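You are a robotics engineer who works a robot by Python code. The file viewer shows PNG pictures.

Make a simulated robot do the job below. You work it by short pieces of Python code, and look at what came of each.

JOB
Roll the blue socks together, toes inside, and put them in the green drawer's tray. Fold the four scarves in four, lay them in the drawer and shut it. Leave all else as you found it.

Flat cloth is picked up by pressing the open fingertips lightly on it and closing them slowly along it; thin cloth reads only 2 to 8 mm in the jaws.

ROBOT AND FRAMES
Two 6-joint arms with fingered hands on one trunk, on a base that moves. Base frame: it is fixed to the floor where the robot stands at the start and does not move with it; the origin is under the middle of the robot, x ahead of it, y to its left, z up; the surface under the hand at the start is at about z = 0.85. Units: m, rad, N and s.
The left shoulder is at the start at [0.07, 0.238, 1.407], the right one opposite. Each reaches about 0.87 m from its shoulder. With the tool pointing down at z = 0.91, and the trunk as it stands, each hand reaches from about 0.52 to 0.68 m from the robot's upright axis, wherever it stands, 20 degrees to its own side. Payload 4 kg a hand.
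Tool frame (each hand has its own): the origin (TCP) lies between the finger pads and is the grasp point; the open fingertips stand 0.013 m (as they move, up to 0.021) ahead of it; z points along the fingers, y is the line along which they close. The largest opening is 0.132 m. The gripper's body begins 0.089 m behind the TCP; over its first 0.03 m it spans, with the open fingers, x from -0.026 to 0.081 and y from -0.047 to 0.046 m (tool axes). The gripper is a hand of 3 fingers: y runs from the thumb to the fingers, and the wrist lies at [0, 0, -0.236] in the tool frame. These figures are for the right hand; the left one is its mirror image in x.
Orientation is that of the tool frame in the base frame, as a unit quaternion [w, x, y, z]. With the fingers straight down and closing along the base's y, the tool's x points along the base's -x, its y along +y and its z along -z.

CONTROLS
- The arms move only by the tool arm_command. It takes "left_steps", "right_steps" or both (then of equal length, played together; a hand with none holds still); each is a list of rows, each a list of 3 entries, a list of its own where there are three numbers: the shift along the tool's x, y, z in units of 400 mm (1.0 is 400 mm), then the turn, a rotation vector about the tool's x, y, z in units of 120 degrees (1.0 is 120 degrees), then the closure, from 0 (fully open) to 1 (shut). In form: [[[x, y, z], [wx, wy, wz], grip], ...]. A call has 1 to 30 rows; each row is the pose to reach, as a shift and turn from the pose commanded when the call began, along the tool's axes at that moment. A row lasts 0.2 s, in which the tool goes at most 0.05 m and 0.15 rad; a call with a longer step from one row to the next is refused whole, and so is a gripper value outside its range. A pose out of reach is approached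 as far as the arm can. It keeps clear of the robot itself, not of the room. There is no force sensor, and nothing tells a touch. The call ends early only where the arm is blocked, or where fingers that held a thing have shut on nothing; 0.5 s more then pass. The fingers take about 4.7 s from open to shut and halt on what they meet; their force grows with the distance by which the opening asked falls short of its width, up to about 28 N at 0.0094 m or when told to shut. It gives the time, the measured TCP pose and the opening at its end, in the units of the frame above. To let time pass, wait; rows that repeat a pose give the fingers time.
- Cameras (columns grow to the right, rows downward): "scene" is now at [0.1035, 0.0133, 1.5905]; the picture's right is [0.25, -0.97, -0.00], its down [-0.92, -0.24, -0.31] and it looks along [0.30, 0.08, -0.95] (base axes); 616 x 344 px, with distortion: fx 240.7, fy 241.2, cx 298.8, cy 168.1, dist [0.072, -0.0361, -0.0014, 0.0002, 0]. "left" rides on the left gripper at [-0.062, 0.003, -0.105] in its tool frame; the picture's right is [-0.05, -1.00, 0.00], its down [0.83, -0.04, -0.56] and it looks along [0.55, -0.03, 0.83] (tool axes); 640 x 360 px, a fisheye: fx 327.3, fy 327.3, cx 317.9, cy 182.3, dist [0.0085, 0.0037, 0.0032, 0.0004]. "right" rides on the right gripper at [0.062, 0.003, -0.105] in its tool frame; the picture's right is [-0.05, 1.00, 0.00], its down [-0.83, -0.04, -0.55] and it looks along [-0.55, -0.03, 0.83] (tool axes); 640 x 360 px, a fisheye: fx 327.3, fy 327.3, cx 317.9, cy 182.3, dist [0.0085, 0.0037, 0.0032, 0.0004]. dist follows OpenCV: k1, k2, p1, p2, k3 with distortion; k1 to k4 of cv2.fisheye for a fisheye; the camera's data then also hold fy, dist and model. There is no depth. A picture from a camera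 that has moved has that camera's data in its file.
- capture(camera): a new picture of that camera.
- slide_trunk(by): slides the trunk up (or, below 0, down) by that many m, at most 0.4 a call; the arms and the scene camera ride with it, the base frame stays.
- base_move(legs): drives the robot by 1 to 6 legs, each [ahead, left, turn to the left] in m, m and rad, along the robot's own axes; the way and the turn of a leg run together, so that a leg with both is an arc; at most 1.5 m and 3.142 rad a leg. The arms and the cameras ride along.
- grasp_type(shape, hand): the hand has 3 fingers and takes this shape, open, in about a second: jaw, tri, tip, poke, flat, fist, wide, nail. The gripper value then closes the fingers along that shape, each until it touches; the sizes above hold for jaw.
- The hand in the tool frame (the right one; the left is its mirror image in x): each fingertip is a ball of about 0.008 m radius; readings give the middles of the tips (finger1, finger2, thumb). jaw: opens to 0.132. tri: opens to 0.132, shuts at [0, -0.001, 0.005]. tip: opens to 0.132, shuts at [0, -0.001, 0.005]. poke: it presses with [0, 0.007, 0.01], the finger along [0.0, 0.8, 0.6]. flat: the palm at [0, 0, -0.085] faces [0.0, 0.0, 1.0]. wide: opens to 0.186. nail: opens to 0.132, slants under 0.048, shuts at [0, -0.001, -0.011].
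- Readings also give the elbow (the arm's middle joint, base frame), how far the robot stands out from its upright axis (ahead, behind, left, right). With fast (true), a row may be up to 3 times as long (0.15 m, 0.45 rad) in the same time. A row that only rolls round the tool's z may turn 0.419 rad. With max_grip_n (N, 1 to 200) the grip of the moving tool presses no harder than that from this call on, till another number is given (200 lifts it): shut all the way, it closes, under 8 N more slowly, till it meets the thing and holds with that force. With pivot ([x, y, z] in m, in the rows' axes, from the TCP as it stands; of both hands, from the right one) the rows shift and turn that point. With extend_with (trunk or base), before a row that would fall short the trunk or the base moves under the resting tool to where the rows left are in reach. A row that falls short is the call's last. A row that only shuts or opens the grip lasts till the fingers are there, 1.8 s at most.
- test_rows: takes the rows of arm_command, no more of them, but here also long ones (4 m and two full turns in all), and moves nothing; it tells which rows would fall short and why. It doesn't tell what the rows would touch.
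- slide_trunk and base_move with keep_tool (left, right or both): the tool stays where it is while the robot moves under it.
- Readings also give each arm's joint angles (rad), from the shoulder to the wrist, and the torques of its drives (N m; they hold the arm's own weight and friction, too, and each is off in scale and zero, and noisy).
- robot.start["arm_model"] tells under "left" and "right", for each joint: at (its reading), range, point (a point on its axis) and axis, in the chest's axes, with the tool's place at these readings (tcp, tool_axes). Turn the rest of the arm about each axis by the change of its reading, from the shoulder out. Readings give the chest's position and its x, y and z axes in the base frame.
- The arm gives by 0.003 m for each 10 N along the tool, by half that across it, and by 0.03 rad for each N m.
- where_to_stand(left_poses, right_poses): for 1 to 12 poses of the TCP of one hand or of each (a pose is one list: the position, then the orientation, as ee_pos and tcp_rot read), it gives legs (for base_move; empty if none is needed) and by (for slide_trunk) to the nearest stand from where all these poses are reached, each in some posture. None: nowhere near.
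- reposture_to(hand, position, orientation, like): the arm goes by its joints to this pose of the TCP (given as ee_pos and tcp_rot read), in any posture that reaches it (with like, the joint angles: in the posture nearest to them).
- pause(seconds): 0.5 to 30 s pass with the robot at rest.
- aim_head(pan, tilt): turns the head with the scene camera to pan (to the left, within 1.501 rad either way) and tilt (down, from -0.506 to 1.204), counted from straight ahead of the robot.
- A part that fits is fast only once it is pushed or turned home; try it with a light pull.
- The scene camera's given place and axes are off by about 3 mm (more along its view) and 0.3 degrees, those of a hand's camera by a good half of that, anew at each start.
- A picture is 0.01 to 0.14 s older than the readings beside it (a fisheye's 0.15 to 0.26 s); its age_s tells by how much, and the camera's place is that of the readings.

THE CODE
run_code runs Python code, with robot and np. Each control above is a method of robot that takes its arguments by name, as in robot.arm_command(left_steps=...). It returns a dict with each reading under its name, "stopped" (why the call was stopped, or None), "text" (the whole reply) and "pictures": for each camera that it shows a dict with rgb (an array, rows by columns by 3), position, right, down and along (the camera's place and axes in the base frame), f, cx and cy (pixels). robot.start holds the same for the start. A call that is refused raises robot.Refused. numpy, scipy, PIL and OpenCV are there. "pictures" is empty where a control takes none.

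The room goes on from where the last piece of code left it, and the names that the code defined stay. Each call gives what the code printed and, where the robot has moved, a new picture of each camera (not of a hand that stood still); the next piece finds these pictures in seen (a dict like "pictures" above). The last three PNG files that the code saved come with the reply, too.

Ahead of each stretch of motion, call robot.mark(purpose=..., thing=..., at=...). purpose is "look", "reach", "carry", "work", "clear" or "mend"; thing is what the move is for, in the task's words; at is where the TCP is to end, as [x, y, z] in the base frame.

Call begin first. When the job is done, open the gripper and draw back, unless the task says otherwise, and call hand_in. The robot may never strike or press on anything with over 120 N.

Request:
begin()

```text
The code runs in /workdir/runs/start0.
time_s: 0.0
left_ee_pos: [0.4036, 0.1952, 0.8828]
left_tcp_rot: [-0.001, 0.0, 1.0, 0.0]
left_width: 0.1319
left_shape: jaw
left_fingertips: [[-0.0122, 0.0741, 0.0049], [0.0118, 0.0746, 0.0057], [-0.0004, -0.0747, 0.0039]]
left_joint angles: [-0.042, -0.155, 0.0, 1.806, -0.159, -1.761, 1.534]
left_joint torques: [4.48, -2.1, 0.47, 7.45, -0.05, 0.08, 0.0]
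left_elbow: [0.086, 0.188, 1.09]
right_ee_pos: [0.4847, -0.1813, 0.9129]
right_tcp_rot: [0.001, 0.0, 1.0, -0.001]
right_width: 0.1319
right_shape: jaw
right_fingertips: [[0.0118, 0.0737, 0.0055], [-0.0118, 0.0739, 0.0051], [0.0004, -0.0756, 0.0038]]
right_joint angles: [0.222, -0.164, 0.0, 1.587, -0.166, -1.803, -1.573]
right_joint torques: [10.24, -2.59, 0.32, 6.18, 0.08, 0.03, -0.02]
right_elbow: [0.169, -0.1849, 1.106]
trunk travel left (down, up): [-0.853, 0.087]
robot x, y, heading: [-0.0007, -0.0026, 0.005]
stands out: [0.52, 0.24, 0.3, 0.3]
chest position: [0.0028, 0.0001, 1.4071]
chest axes: [[1.0, 0.0, -0.002], [0.0, 1.0, 0.0], [0.002, 0.0, 1.0]]
head pan, tilt: [0.255, 1.25]
at 0 s; pictures: scene, right, left
```

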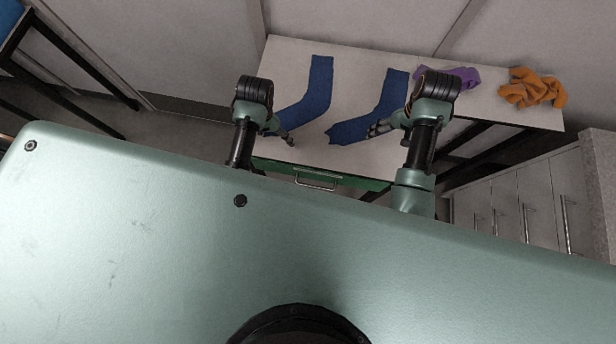

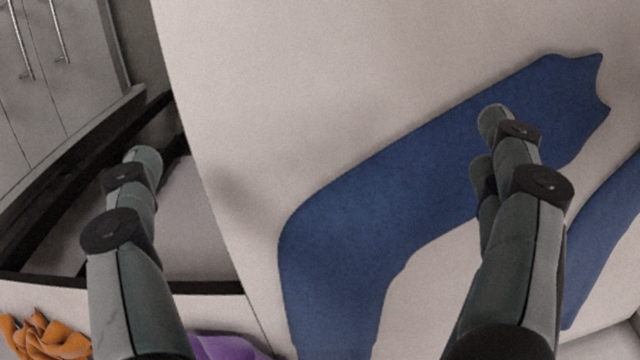

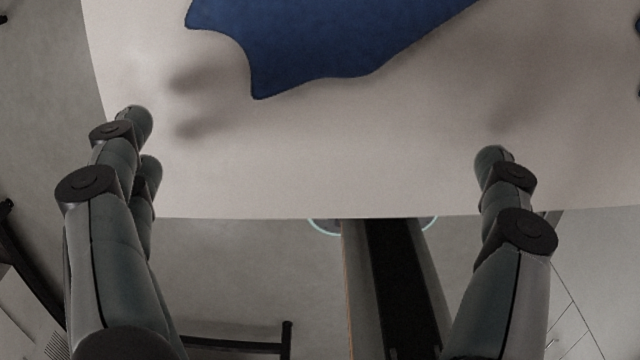

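```python
import numpy as np, cv2
from PIL import Image
s=robot.start
print(s.keys())
for k,v in s.items():
    if k not in('pictures','text'): print(k,v)
for c,p in s['pictures'].items():
    print(c,{k:(v if k!='rgb' else v.shape) for k,v in p.items()})
im=Image.fromarray(s['pictures']['scene']['rgb'])
im.crop((200,0,616,240)).resize((416*4,240*4),Image.LANCZOS).save('a.png')
```

```text
dict_keys(['stopped', 'text', 'time_s', 'left_ee_pos', 'left_tcp_rot', 'left_width', 'left_shape', 'left_fingertips', 'left_joint angles', 'left_joint torques', 'left_elbow', 'right_ee_pos', 'right_tcp_rot', 'right_width', 'right_shape', 'right_fingertips', 'right_joint angles', 'right_joint torques', 'right_elbow', 'trunk travel left (down, up)', 'robot x, y, heading', 'stands out', 'chest position', 'chest axes', 'head pan, tilt', 'pictures', 'arm_model'])
stopped None
time_s 0.0
left_ee_pos [0.4036, 0.1952, 0.8828]
left_tcp_rot [-0.001, 0.0, 1.0, 0.0]
left_width 0.1319
left_shape jaw
left_fingertips [[-0.0122, 0.0741, 0.0049], [0.0118, 0.0746, 0.0057], [-0.0004, -0.0747, 0.0039]]
left_joint angles [-0.042, -0.155, 0.0, 1.806, -0.159, -1.761, 1.534]
left_joint torques [4.48, -2.1, 0.47, 7.45, -0.05, 0.08, 0.0]
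left_elbow [0.086, 0.188, 1.09]
right_ee_pos [0.4847, -0.1813, 0.9129]
right_tcp_rot [0.001, 0.0, 1.0, -0.001]
right_width 0.1319
right_shape jaw
right_fingertips [[0.0118, 0.0737, 0.0055], [-0.0118, 0.0739, 0.0051], [0.0004, -0.0756, 0.0038]]
right_joint angles [0.222, -0.164, 0.0, 1.587, -0.166, -1.803, -1.573]
right_joint torques [10.24, -2.59, 0.32, 6.18, 0.08, 0.03, -0.02]
right_elbow [0.169, -0.1849, 1.106]
trunk travel left (down, up) [-0.853, 0.087]
robot x, y, heading [-0.0007, -0.0026, 0.005]
stands out [0.52, 0.24, 0.3, 0.3]
chest position [0.0028, 0.0001, 1.4071]
chest axes [[1.0, 0.0, -0.002], [0.0, 1.0, 0.0], [0.002, 0.0, 1.0]]
head pan, tilt [0.255, 1.25]
arm_model {'left': {'at': [-0.04241, -0.15516, 0.0, 1.80607, -0.1583, -1.76069, 1.53414], 'range': [[-1.15192, 2.96706], [-0.40143, 2.56563], [0.0, 0.0], [0.03491, 2.51327], [-2.86234, 2.86234], [-2.00713, 2.00713], [-3.00197, 3.00197]], 'point': [[0.0672, 0.1678, 0.0006], [0.0672, 0.2376, 0.0006], [0.0634, 0.2228, -0.0943], [0.0843, 0.1881, -0.3171], [0.1891, 0.1873, -0.3268], [0.3996, 0.195, -0.2859], [0.3997, 0.195, -0.3409]], 'axis': [[0.0, -1.0, 0.0], [0.9992, 0.0, -0.0404], [0.0, 0.0, 0.0], [0.0062, -0.988, 0.1543], [-0.981, -0.036, -0.1908], [0.0367, -0.9993, -0.0004], [-0.0022, -0.0005, 1.0]], 'slides': [False, False, False, False, False, False, False], 'tcp': [0.4001, 0.1951, -0.5222], 'tool_axes': [[-1.0, -0.0001, -0.0022], [-0.0001, 1.0, 0.0005], [0.0022, 0.0005, -1.0]]}, 'right': {'at': [0.22113, -0.16458, 0.0, 1.58563, -0.16633, -1.8038, -1.57272], 'range': [[-1.15192, 2.96706], [-0.40143, 2.56563], [0.0, 0.0], [0.03491, 2.51327], [-2.86234, 2.86234], [-2.00713, 2.00713], [-3.00197, 3.00197]], 'point': [[0.0672, -0.1679, 0.0006], [0.0672, -0.2377, 0.0006], [0.0882, -0.222, -0.0919], [0.1664,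 -0.1852, -0.3012], [0.2715, -0.1805, -0.3061], [0.4799, -0.1811, -0.2555], [0.4802, -0.1811, -0.3105]], 'axis': [[0.0, -1.0, 0.0], [-0.9752, 0.0, -0.2213], [0.0, 0.0, 0.0], [0.0363, -0.9865, -0.1598], [0.9718, -0.0024, 0.2356], [-0.0028, -1.0, 0.0012], [0.0048, -0.0012, -1.0]], 'slides': [False, False, False, False, False, False, False], 'tcp': [0.4811, -0.1814, -0.4919], 'tool_axes': [[-1.0, 0.0008, -0.0048], [0.0008, 1.0, -0.0012], [0.0048, -0.0012, -1.0]]}}
scene {'position': array([0.1035, 0.0133, 1.5905]), 'right': array([ 2.528e-01, -9.675e-01, -5.000e-04]), 'down': array([-0.9188, -0.2399, -0.3134]), 'along': array([ 0.3031,  0.0796, -0.9496]), 'f': 240.7, 'cx': 298.8, 'cy': 168.1, 'fy': 241.2, 'dist': array([ 0.072 , -0.0361, -0.0014,  0.0002,  0.    ]), 'model': 'radial', 'age_s': 0.037, 'rgb': (344, 616, 3)}
right {'position': array([ 0.4232, -0.1782,  1.0181]), 'right': array([ 5.260e-02,  9.986e-01, -8.000e-04]), 'down': array([ 0.8305, -0.0434,  0.5553]), 'along': array([ 0.5545, -0.03  , -0.8316]), 'f': 327.3, 'cx': 317.9, 'cy': 182.3, 'fy': 327.3, 'dist': array([0.0085, 0.0037, 0.0032, 0.0004]), 'model': 'fisheye', 'age_s': 0.205, 'rgb': (360, 640, 3)}
left {'position': array([0.4656, 0.1983, 0.9885]), 'right': array([ 0.052 , -0.9986, -0.001 ]), 'down': array([-0.8292, -0.0437,  0.5572]), 'along': array([-0.5565, -0.0282, -0.8304]), 'f': 327.3, 'cx': 317.9, 'cy': 182.3, 'fy': 327.3, 'dist': array([0.0085, 0.0037, 0.0032, 0.0004]), 'model': 'fisheye', 'age_s': 0.178, 'rgb': (360, 640, 3)}
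at 0 s; pictures: a.png
```

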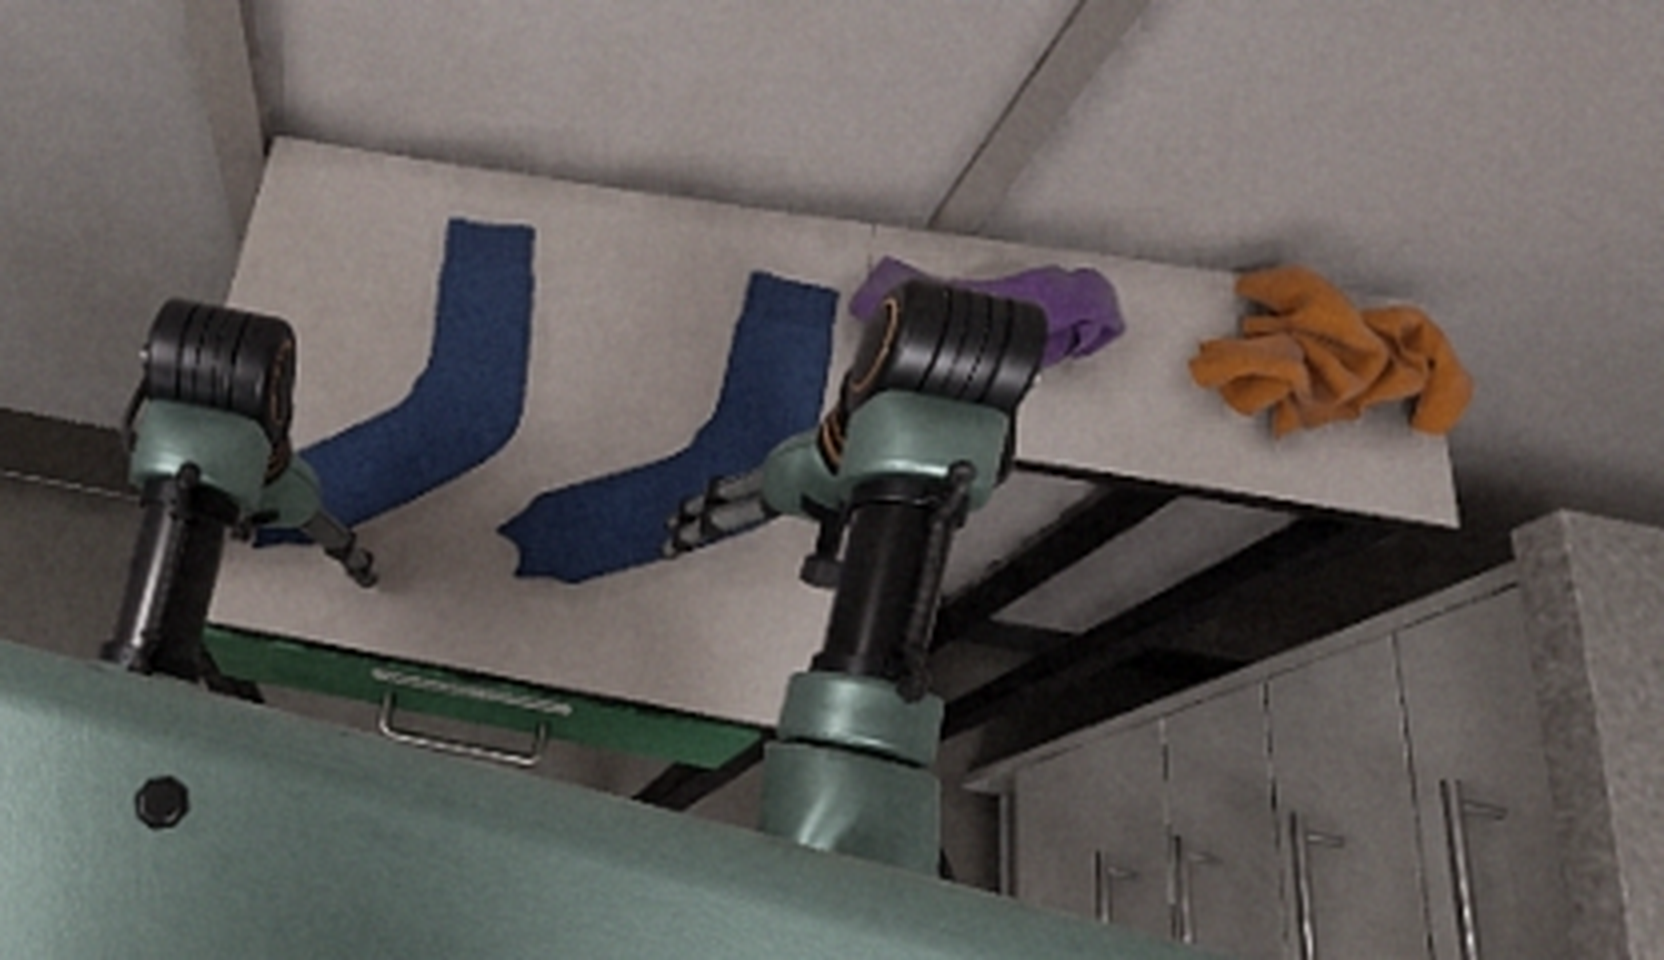

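```python
from scipy.spatial.transform import Rotation as Rot
import pickle
def ray(p,uv):
    uv=np.array(uv,float).reshape(-1,1,2)
    K=np.array([[p['f'],0,p['cx']],[0,p.get('fy',p['f']),p['cy']],[0,0,1]])
    if p['model']=='fisheye': n=cv2.fisheye.undistortPoints(uv,K,np.array(p['dist'],float))
    else: n=cv2.undistortPointsIter(uv,K,np.array(p['dist'],float),None,None,(cv2.TERM_CRITERIA_COUNT|cv2.TERM_CRITERIA_EPS,50,1e-9))
    n=n.reshape(-1,2)
    d=n[:,:1]*p['right']+n[:,1:]*p['down']+p['along']
    return d/np.linalg.norm(d,axis=1,keepdims=True)
def onz(p,uv,z):
    d=ray(p,uv); t=(z-p['position'][2])/d[:,2]
    return p['position']+d*t[:,None]
def onplane(p,uv,ax,val):
    d=ray(p,uv); t=(val-p['position'][ax])/d[:,ax]
    return p['position']+d*t[:,None]
def proj(p,X):
    X=np.array(X,float).reshape(-1,3)-p['position']
    c=np.stack([X@p['right'],X@p['down'],X@p['along']],1)
    if p['model']=='fisheye':
        r=np.hypot(c[:,0],c[:,1])+1e-12; th=np.arctan2(r,c[:,2]); k=p['dist']
        td=th*(1+k[0]*th**2+k[1]*th**4+k[2]*th**6+k[3]*th**8)
        x=td*c[:,0]/r; y=td*c[:,1]/r
    else:
        z=np.where(c[:,2]>1e-3,c[:,2],np.nan)
        a=c[:,0]/z; b=c[:,1]/z; r2=a*a+b*b; k1,k2,p1,p2,k3=p['dist']
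        r2c=np.where(r2<2.6,r2,np.nan)
        g=1+k1*r2c+k2*r2c**2+k3*r2c**3
        x=a*g+2*p1*a*b+p2*(r2+2*a*a); y=b*g+p1*(r2+2*b*b)+2*p2*a*b
    return np.stack([x*p['f']+p['cx'],y*p.get('fy',p['f'])+p['cy']],1)
def tri(obs):
    A=np.zeros((3,3));b=np.zeros(3)
    for p,uv in obs:
        d=ray(p,uv)[0];M=np.eye(3)-np.outer(d,d);A+=M;b+=M@p['position']
    X=np.linalg.solve(A,b)
    return X,[np.round(proj(p,X)[0]-np.array(uv),1) for p,uv in obs]
def ortho(p,z,x0,x1,y0,y1,res=0.001,grid=0.05,name=None,marks=()):
    # up = +x, left = +y
    H=int(round((x1-x0)/res));W=int(round((y1-y0)/res))
    xs=x1-(np.arange(H)+.5)*res; ys=y1-(np.arange(W)+.5)*res
    X,Y=np.meshgrid(xs,ys,indexing='ij')
    uv=proj(p,np.stack([X.ravel(),Y.ravel(),np.full(X.size,z)],1))
    uv=np.nan_to_num(uv,nan=-10).astype(np.float32).reshape(H,W,2)
    im=cv2.remap(np.ascontiguousarray(p['rgb']),uv[...,0],uv[...,1],cv2.INTER_CUBIC)
    if grid:
        ov=im.copy()
        for x in np.arange(np.ceil(x0/grid-1e-9)*grid,x1+1e-9,grid):
            r=int(round((x1-x)/res)); cv2.line(ov,(0,r),(W,r),(255,255,0),1)
        for y in np.arange(np.ceil(y0/grid-1e-9)*grid,y1+1e-9,grid):
            c=int(round((y1-y)/res)); cv2.line(ov,(c,0),(c,H),(255,255,0),1)
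        im=cv2.addWeighted(im,0.8,ov,0.2,0)
        for x in np.arange(np.ceil(x0/grid-1e-9)*grid,x1+1e-9,grid):
            r=int(round((x1-x)/res)); cv2.putText(im,'%.2f'%x,(2,r-2),0,0.4,(255,255,0),1)
        for y in np.arange(np.ceil(y0/grid-1e-9)*grid,y1+1e-9,grid):
            c=int(round((y1-y)/res)); cv2.putText(im,'%.2f'%y,(c+2,12),0,0.4,(255,255,0),1)
    for m in marks:
        cv2.drawMarker(im,(int(round((y1-m[1])/res)),int(round((x1-m[0])/res))),(255,0,0),cv2.MARKER_CROSS,10,1)
    if name: Image.fromarray(im).save(name)
    return im
def zoom(p,box=None,k=3,name='a.png',gain=1.0):
    a=p['rgb'] 
    if gain!=1: a=(255*(a/255.)**(1/gain)).astype(np.uint8)
    im=Image.fromarray(a)
    if box: im=im.crop(box)
    im.resize((int(im.width*k),int(im.height*k)),Image.BICUBIC).save(name)
S0=s['pictures']
np.set_printoptions(precision=4,suppress=True,linewidth=150)
robot.mark(purpose='look',thing='the four scarves',at=list(s['right_ee_pos']))
r=robot.aim_head(pan=-1.1,tilt=0.6)
print(r['text'])
L1=r['pictures'].get('scene') or robot.capture(camera='scene')['pictures']['scene']
zoom(L1,k=2.5,name='a.png')
```

```text
time_s: 1.9
left_ee_pos: [0.4035, 0.1949, 0.8829]
left_tcp_rot: [-0.002, 0.0, 1.0, 0.0]
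left_width: 0.1319
left_shape: jaw
left_fingertips: [[-0.0122, 0.0741, 0.0049], [0.0118, 0.0746, 0.0057], [-0.0004, -0.0747, 0.0039]]
left_joint angles: [-0.042, -0.155, 0.0, 1.806, -0.159, -1.761, 1.534]
left_joint torques: [4.57, -1.72, 0.4, 7.34, -0.07, 0.07, -0.01]
left_elbow: [0.087, 0.188, 1.09]
right_ee_pos: [0.4847, -0.1815, 0.9129]
right_tcp_rot: [0.0, 0.0, 1.0, -0.001]
right_width: 0.1319
right_shape: jaw
right_fingertips: [[0.0118, 0.0737, 0.0055], [-0.0118, 0.0739, 0.0051], [0.0004, -0.0756, 0.0038]]
right_joint angles: [0.222, -0.164, 0.0, 1.585, -0.166, -1.805, -1.573]
right_joint torques: [10.28, -2.61, 0.22, 6.3, 0.07, 0.02, -0.03]
right_elbow: [0.169, -0.1849, 1.106]
trunk travel left (down, up): [-0.853, 0.087]
robot x, y, heading: [-0.0007, -0.0026, 0.005]
stands out: [0.52, 0.24, 0.3, 0.3]
chest position: [0.0028, 0.0, 1.4071]
chest axes: [[1.0, 0.0, -0.002], [0.0, 1.0, 0.0], [0.002, 0.0, 1.0]]
head pan, tilt: [-1.098, 0.602]
at 2 s; pictures: scene, a.png
```

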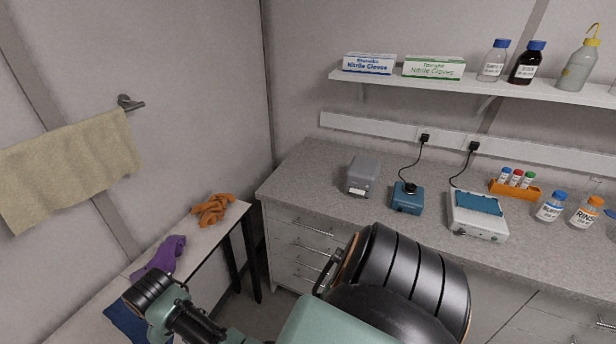

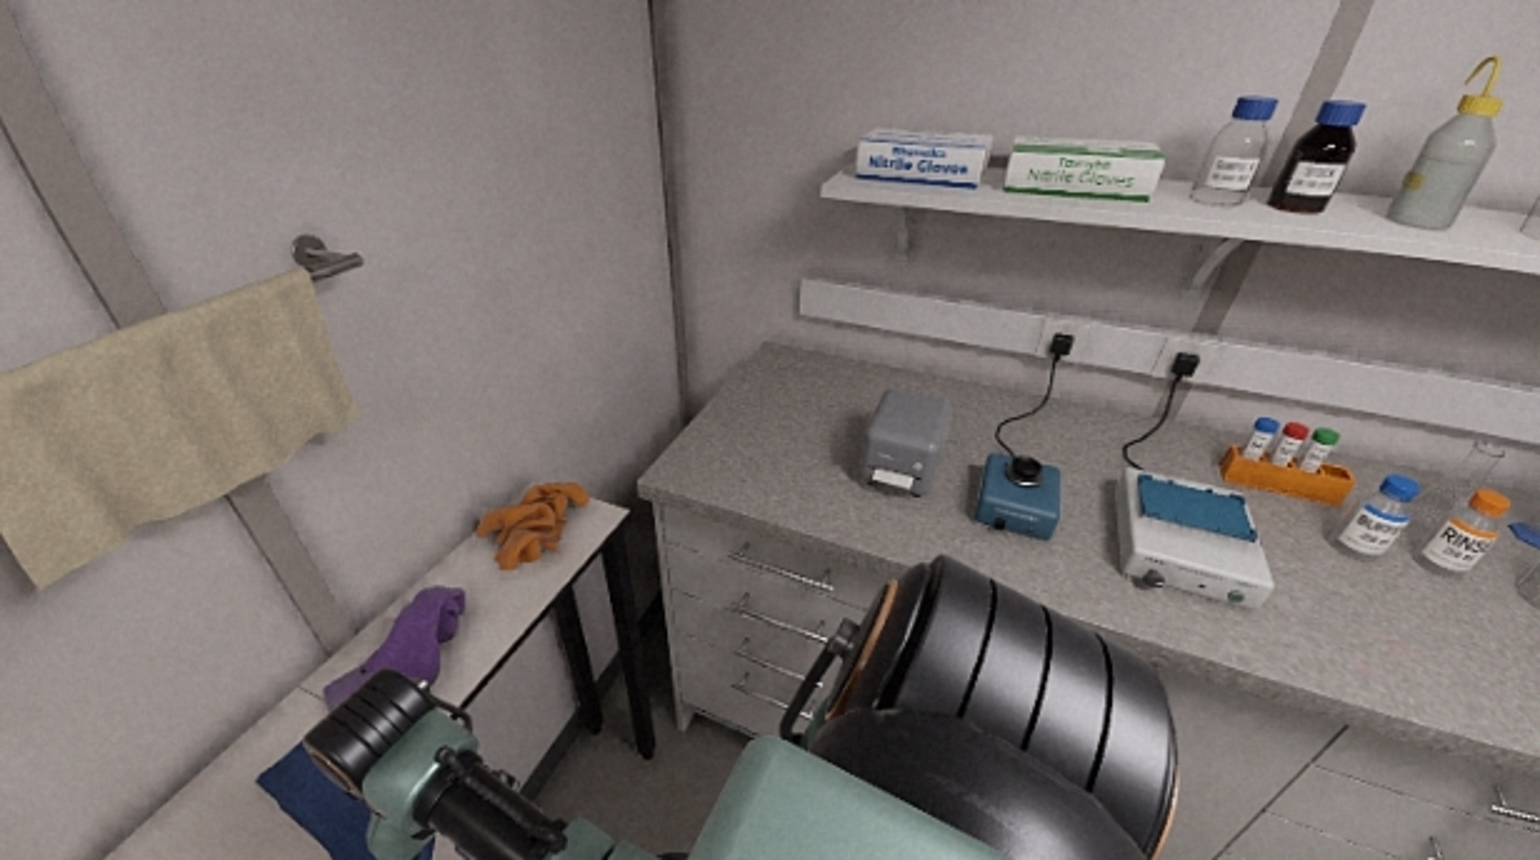

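```python
r=robot.aim_head(pan=0.0,tilt=0.6)
L2=r['pictures'].get('scene') or robot.capture(camera='scene')['pictures']['scene']
zoom(L2,k=2.5,name='a.png')
r=robot.aim_head(pan=1.2,tilt=0.6)
L3=r['pictures'].get('scene') or robot.capture(camera='scene')['pictures']['scene']
zoom(L3,k=2.5,name='b.png')
```

```text
at 5 s; pictures: scene, a.png, b.png
```

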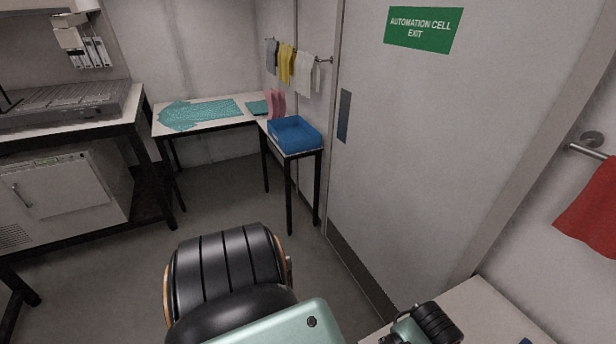

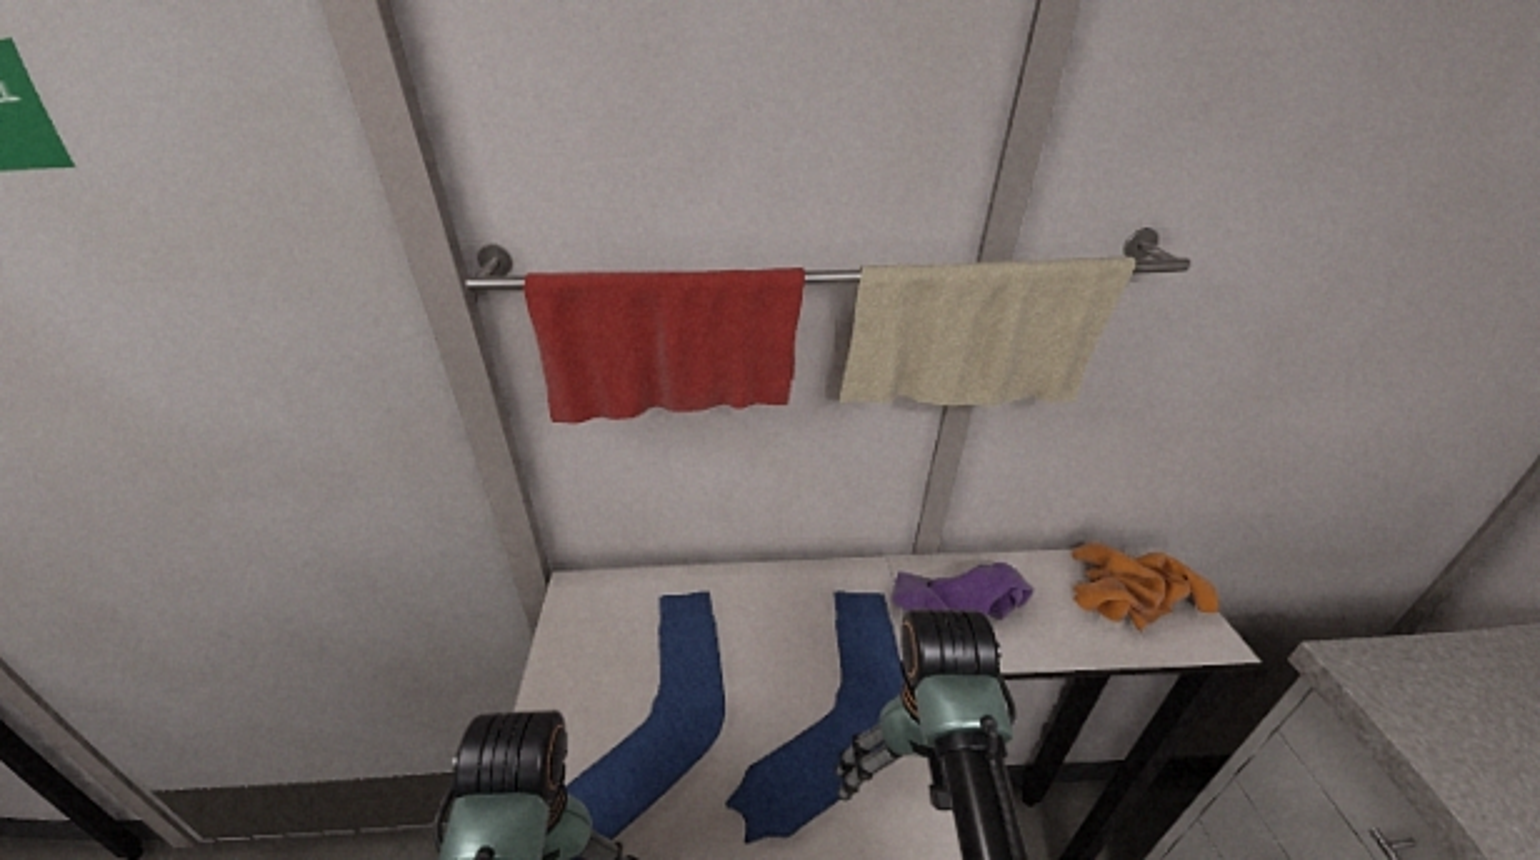

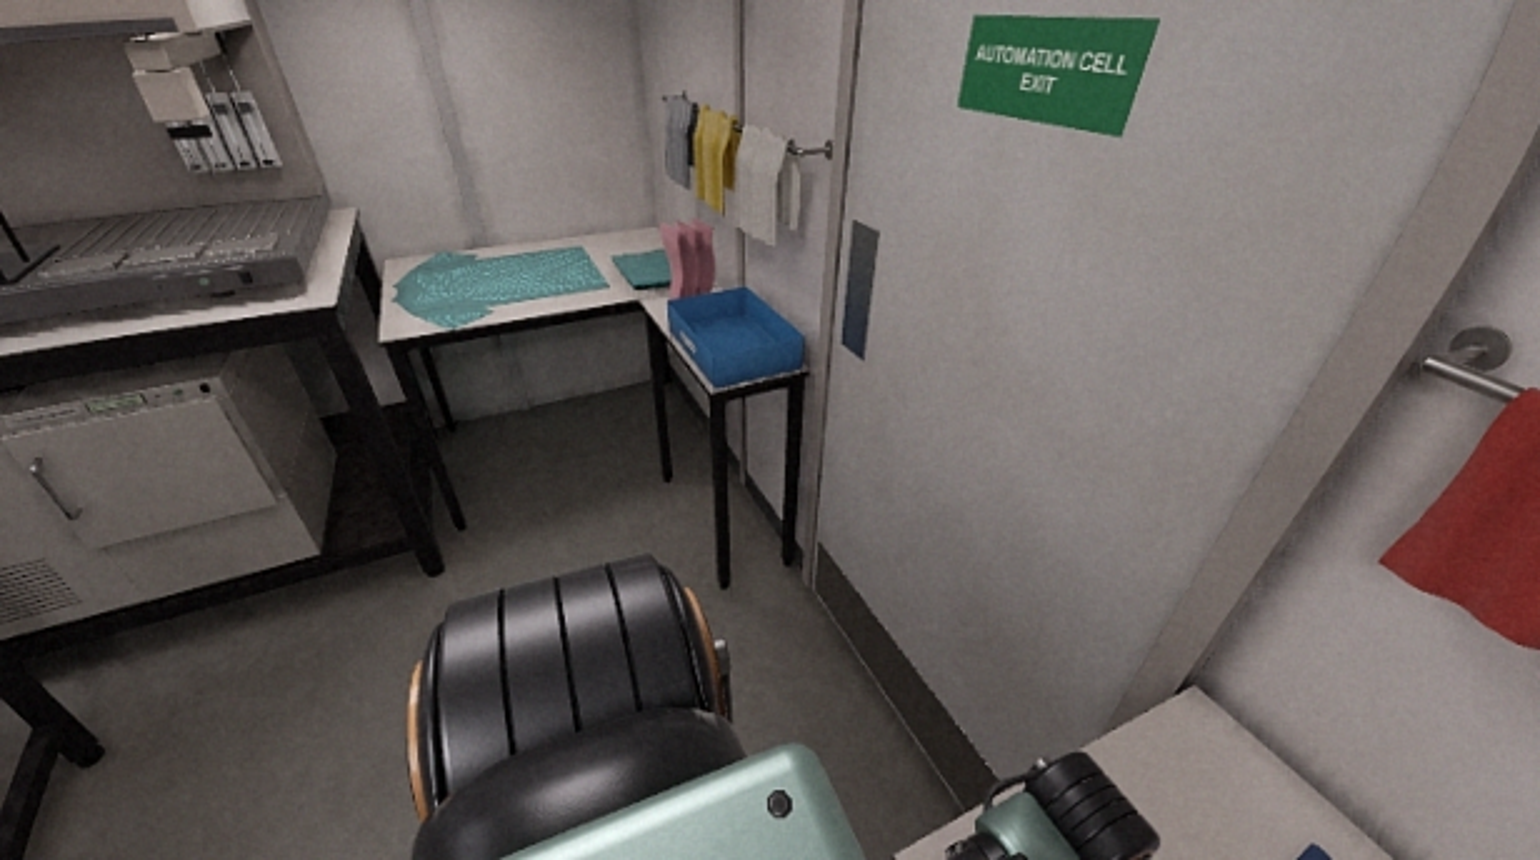

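```python
zoom(L3,(140,20,340,170),k=7,name='a.png',gain=1.2)
ortho(L2,0.85,0.25,0.95,-0.95,0.4,res=0.001,name='b.png')
ortho(S0['scene'],0.85,0.25,0.95,-0.95,0.4,res=0.001,name='c.png')
```

```text
at 5 s; pictures: a.png, b.png, c.png
```

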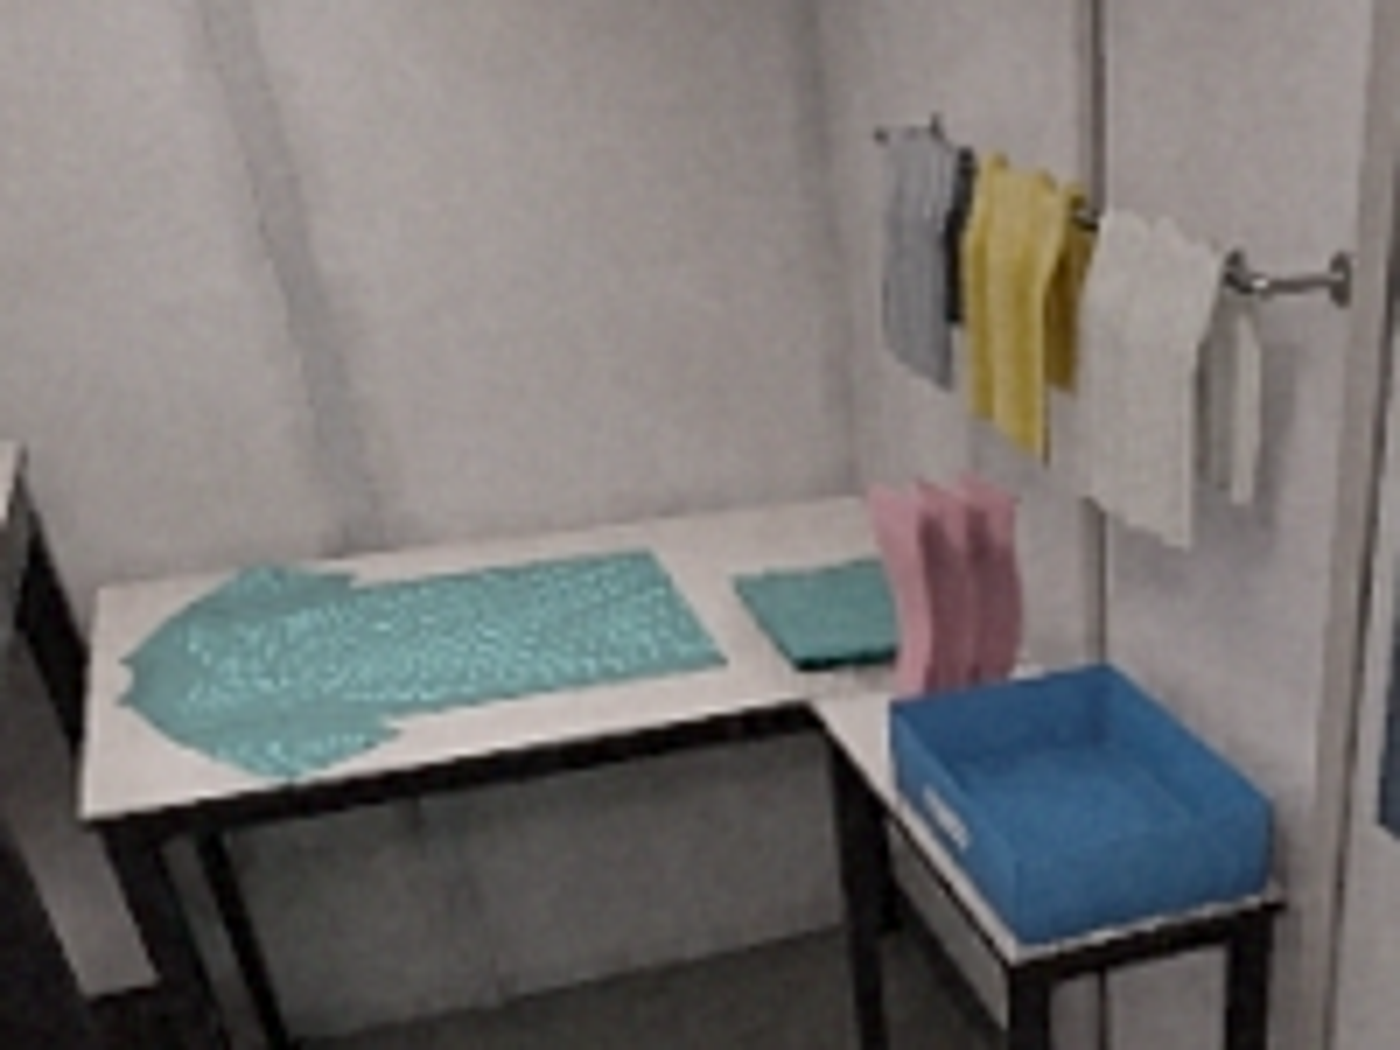

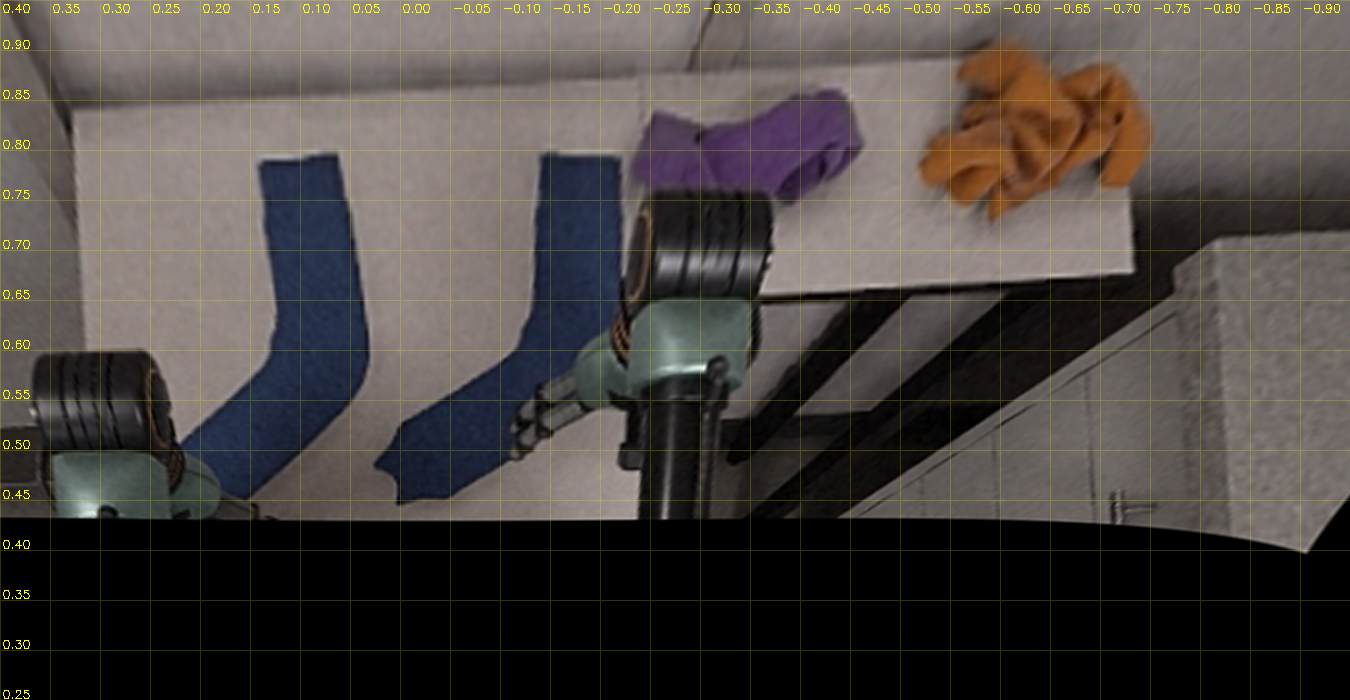

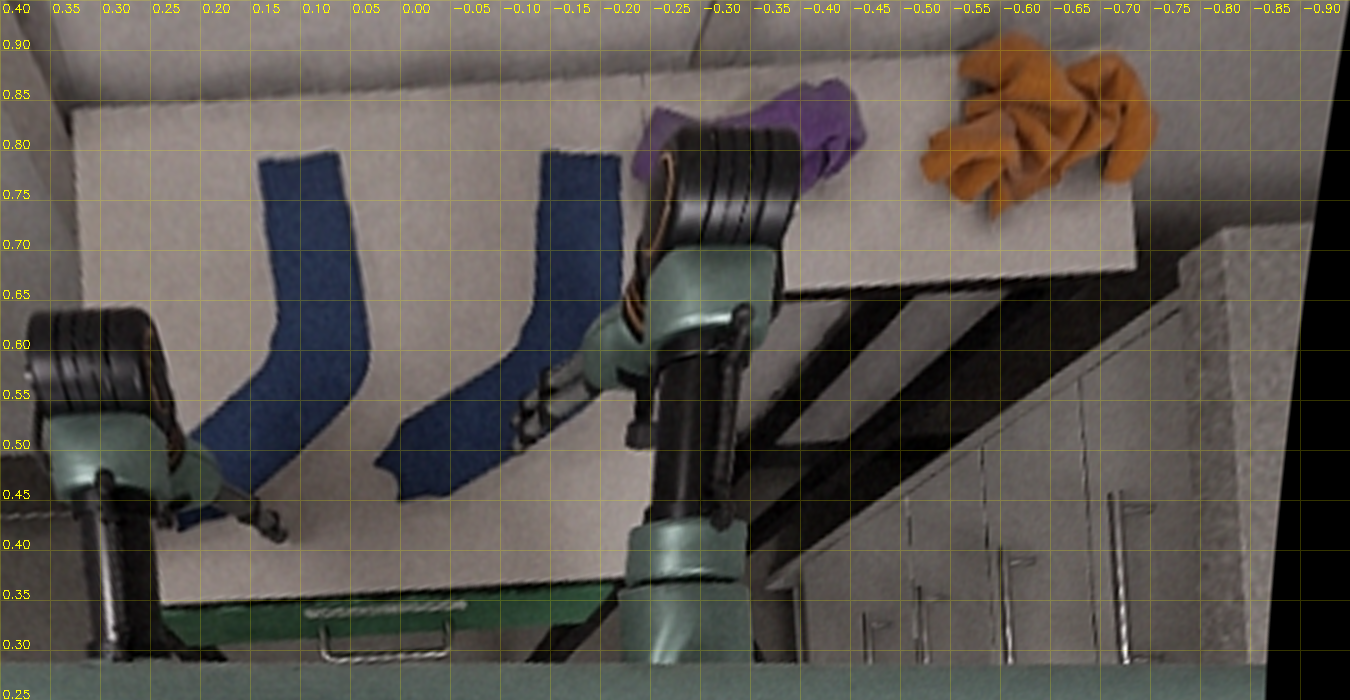

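```python
import time
a=ortho(S0['right'],0.85,0.3,0.8,-0.35,0.35,res=0.001)
b=ortho(S0['left'],0.85,0.3,0.8,-0.35,0.35,res=0.001)
Image.fromarray(np.hstack([b,a])).save('a.png')
zoom(S0['right'],k=2.4,name='b.png',gain=1.3)
zoom(S0['scene'],(240,140,400,210),k=9,name='c.png',gain=1.3)
```

```text
at 5 s; pictures: a.png, b.png, c.png
```

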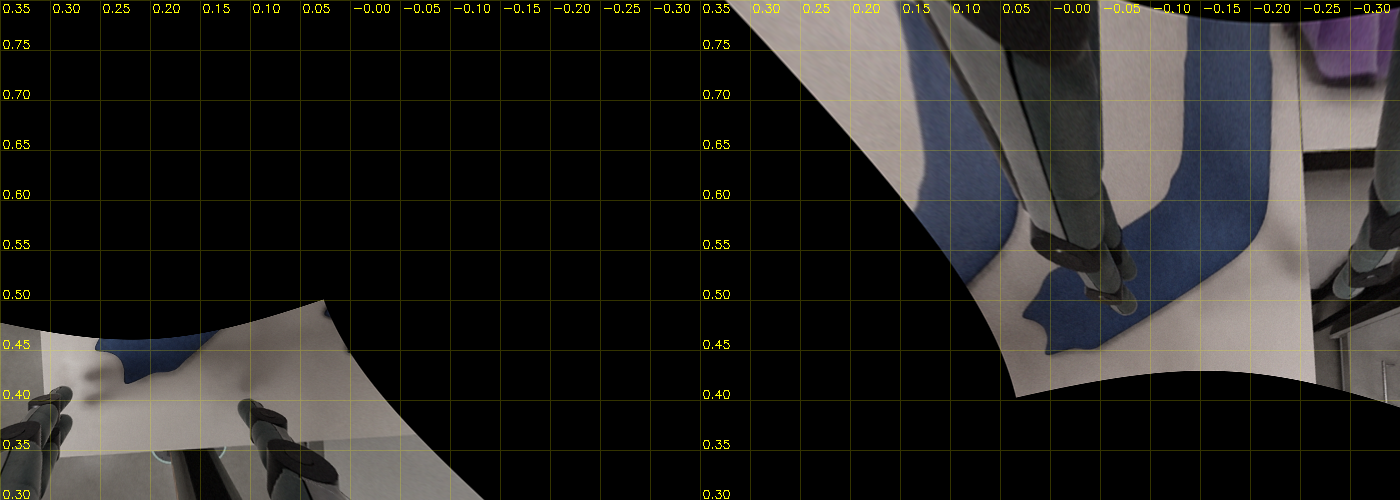

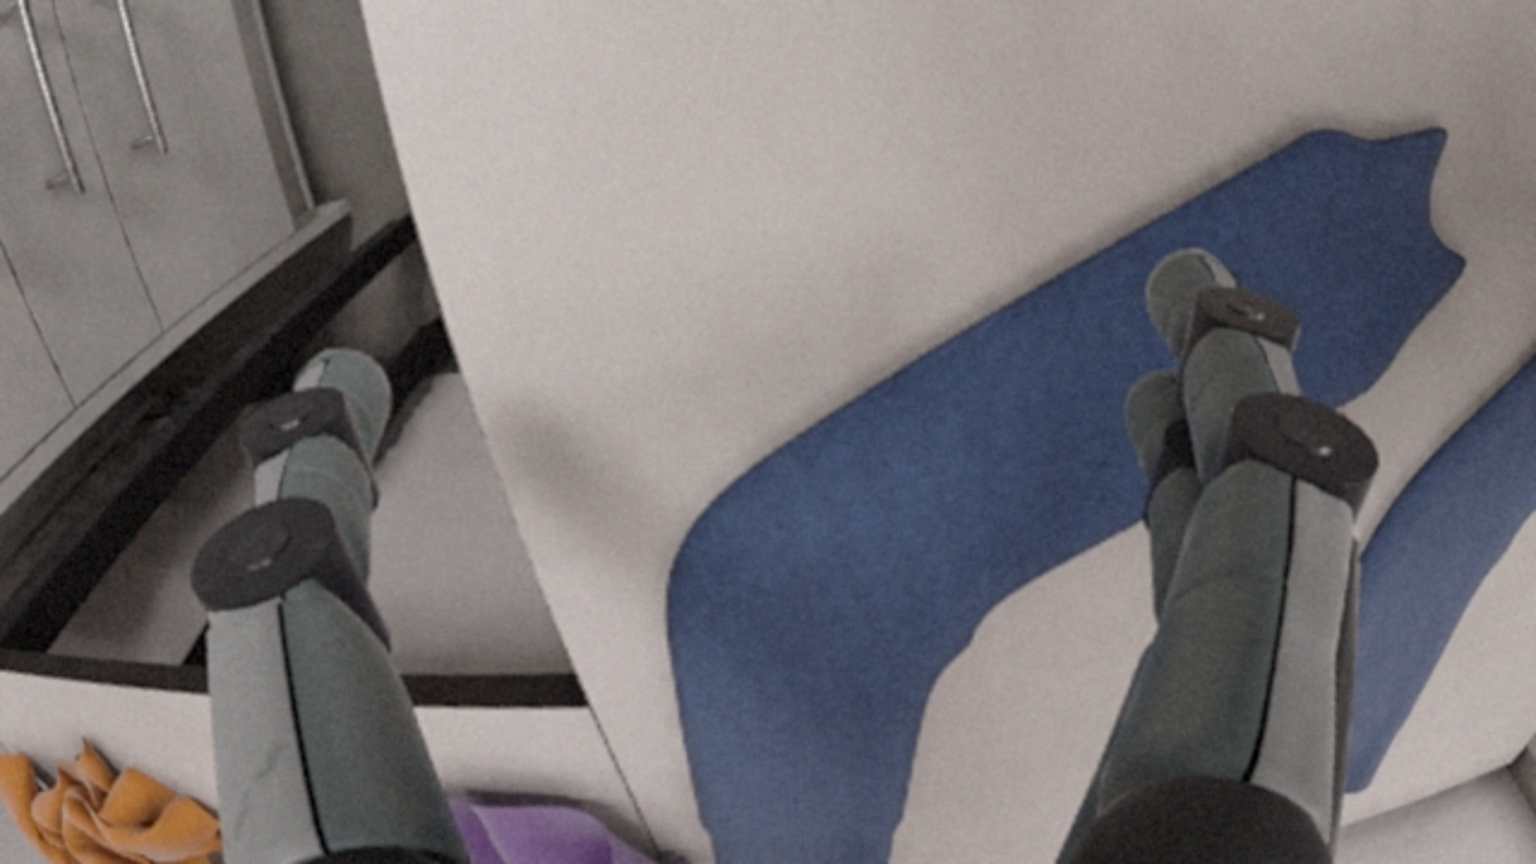

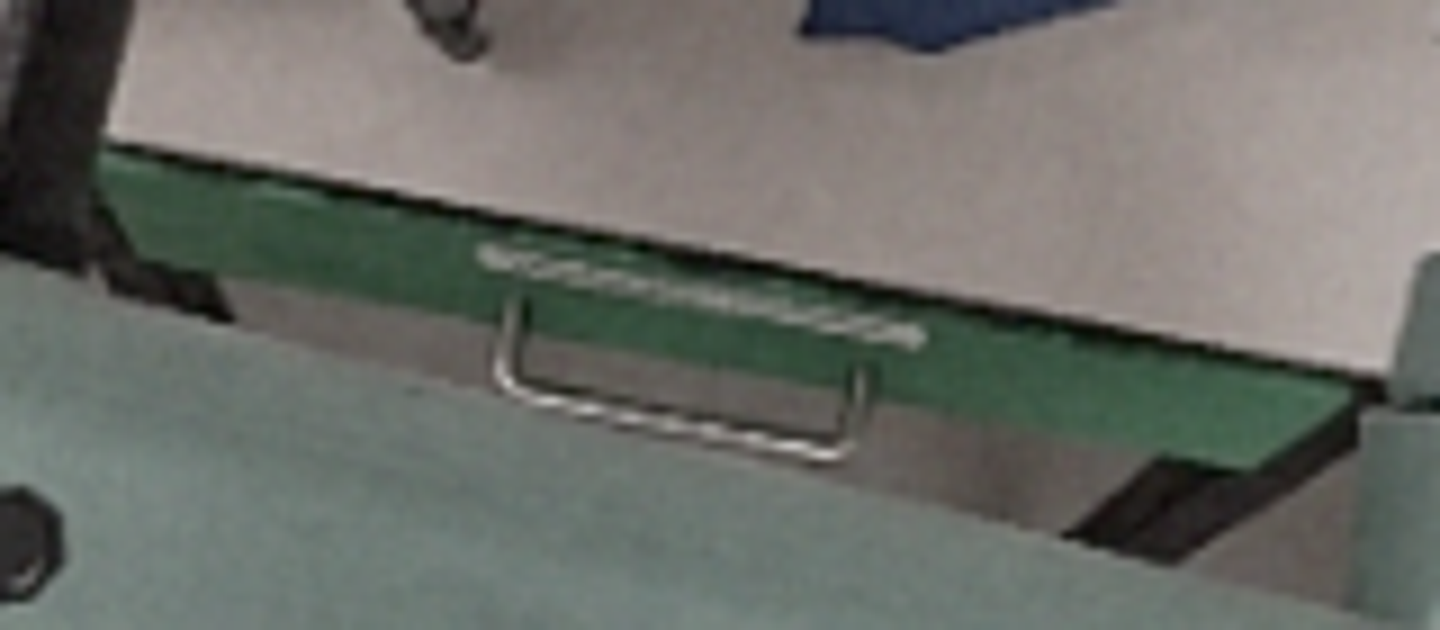

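```python
TH=np.radians(3.5); U=np.array([np.cos(TH),np.sin(TH),0]); V=np.array([-np.sin(TH),np.cos(TH),0]); Z=np.array([0,0,1.])
O=np.array([0.357,0.013,0.0]); RT=np.stack([U,V,Z],1)
def W(a,b=None,z=None):
    if b is None: return O+np.array(a,float)@RT.T
    return O+a*U+b*V+z*Z
def T(X): return (np.array(X,float)-O)@RT
def tcam(p):
    q=dict(p); q['position']=T(p['position'])
    for k in('right','down','along'): q[k]=np.array(p[k])@RT
    return q
l2=tcam(L2); l1=tcam(L1); l3=tcam(L3); s0=tcam(S0['scene'])
print('corners',onz(l2,np.array([[551,572],[886,556],[1260,661]])/2.5-0.3,0.85))
print('left edge front', onz(tcam(S0['left']),[[140,218],[440,216],[82,5],[100,110]],0.85))
print('right edge', onz(tcam(S0['right']),[[152,5],[190,160],[240,280]],0.85))
print('bracket',onplane(l2,np.array([[494,261],[1142,245]])/2.5-0.3,0,0.52))
print(tri([(l2,np.array([1142,245])/2.5-.3),(l1,np.array([310,252])/2.5-.3)]))
print(tri([(l2,np.array([494,261])/2.5-.3),(l3,np.array([1480,350])/2.5-.3)]))
print(tri([(l2,np.array([467,285])/2.5-.3),(l3,np.array([1424,362])/2.5-.3)]))
print(tri([(l2,np.array([1189,263])/2.5-.3),(l1,np.array([361,261])/2.5-.3)]))
for a in (0.42,0.45):
  print(a,onplane(l2,np.array([[467,285],[1189,263],[526,275],[804,269],[552,421],[788,404],[862,268],[1133,258],[841,403],[1078,400]])/2.5-0.3,0,a))
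dr=np.array([[100,152],[1352,392],[1255,470],[140,255],[515,297],[865,368]])/9+np.array([240,140])-0.45
print('drawer',onplane(s0,dr,0,0.0)); print(onplane(s0,dr,0,0.015))
hb=np.array([[503,385],[838,457]])/9+np.array([240,140])-0.45
for z in(0.75,0.77,0.79): print(onz(s0,hb,z))

AM=s['arm_model']
def fk(h,q):
    m=AM[h];R=np.eye(3);t=np.zeros(3);pts=[];axs=[]
    for i in range(7):
        ax=np.array(m['axis'][i]);p=np.array(m['point'][i])
        pts.append(R@p+t);axs.append(R@ax)
        if np.linalg.norm(ax)<.5: continue
        Ri=Rot.from_rotvec(ax/np.linalg.norm(ax)*(q[i]-m['at'][i])).as_matrix()
        t=t+R@(p-Ri@p);R=R@Ri
    return R@np.array(m['tcp'])+t,R@np.array(m['tool_axes']).T,np.array(pts),np.array(axs)
print(fk('left',[0,0,0,0,0,0,0]))
```

```text
corners [[ 0.5001  0.2863  0.85  ]
 [ 0.4992 -0.2847  0.85  ]
 [ 0.2751 -0.7644  0.85  ]]
left edge front [[0.0011 0.2894 0.85  ]
 [0.0028 0.109  0.85  ]
 [0.1275 0.2887 0.85  ]
 [0.0728 0.2917 0.85  ]]
right edge [[ 0.0451 -0.2815  0.85  ]
 [ 0.1404 -0.2849  0.85  ]
 [ 0.2545 -0.2822  0.85  ]]
bracket [[ 0.52    0.2615  1.377 ]
 [ 0.52   -0.5447  1.3768]]
(array([ 0.5021, -0.5314,  1.3826]), [array([-0.1,  0.2]), array([-0.1, -0.2])])
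(array([0.4915, 0.2513, 1.3873]), [array([-0. , -0.1]), array([-0. ,  0.1])])
(array([0.4268, 0.2627, 1.3847]), [array([-0.1, -0.2]), array([-0.1,  0.3])])
(array([ 0.4232, -0.535 ,  1.3855]), [array([-0.4,  1.1]), array([-0.5, -1.1])])
0.42 [[ 0.42    0.2599  1.3868]
 [ 0.42   -0.532   1.39  ]
 [ 0.42    0.1968  1.397 ]
 [ 0.42   -0.1015  1.398 ]
 [ 0.42    0.2047  1.209 ]
 [ 0.42   -0.0908  1.2225]
 [ 0.42   -0.1657  1.3972]
 [ 0.42   -0.4662  1.3981]
 [ 0.42   -0.1586  1.2212]
 [ 0.42   -0.465   1.2127]]
0.45 [[ 0.45    0.2721  1.3749]
 [ 0.45   -0.5571  1.3784]
 [ 0.45    0.2061  1.3857]
 [ 0.45   -0.1063  1.3866]
 [ 0.45    0.2144  1.1888]
 [ 0.45   -0.0951  1.2029]
 [ 0.45   -0.1736  1.3859]
 [ 0.45   -0.4882  1.3867]
 [ 0.45   -0.1661  1.2016]
 [ 0.45   -0.487   1.1926]]
drawer [[ 0.      0.2298  0.8369]
 [ 0.     -0.2337  0.8293]
 [ 0.     -0.238   0.7059]
 [ 0.      0.237   0.7113]
 [ 0.      0.0735  0.7529]
 [ 0.     -0.0703  0.746 ]]
[[ 0.015   0.2425  0.7922]
 [ 0.015  -0.2485  0.7842]
 [ 0.015  -0.253   0.6535]
 [ 0.015   0.2501  0.6592]
 [ 0.015   0.0769  0.7032]
 [ 0.015  -0.0754  0.696 ]]
[[-0.0362  0.0712  0.75  ]
 [-0.0393 -0.0647  0.75  ]]
[[-0.0413  0.0699  0.77  ]
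 [-0.0444 -0.0628  0.77  ]]
[[-0.0465  0.0686  0.79  ]
 [-0.0495 -0.0609  0.79  ]]
(array([ 0.069 ,  0.2377, -0.8718]), array([[-0.0001,  1.    ,  0.0021],
       [ 1.    ,  0.0001,  0.0001],
       [ 0.0001,  0.0021, -1.    ]]), array([[ 0.0672,  0.1678,  0.0006],
       [ 0.0672,  0.2376,  0.0006],
       [ 0.0674,  0.2377, -0.0955],
       [ 0.0978,  0.2376, -0.3199],
       [ 0.0681,  0.2377, -0.4209],
       [ 0.0685,  0.2377, -0.6355],
       [ 0.0686,  0.2377, -0.6905]]), array([[ 0.    , -1.    ,  0.    ],
       [ 1.    ,  0.    ,  0.002 ],
       [ 0.    ,  0.    ,  0.    ],
       [-0.    , -1.    , -0.0001],
       [-0.002 , -0.0002,  1.    ],
       [ 0.    , -1.    , -0.0001],
       [-0.0021, -0.0001,  1.    ]]))
at 5 s; pictures: none, as the robot has not moved
```

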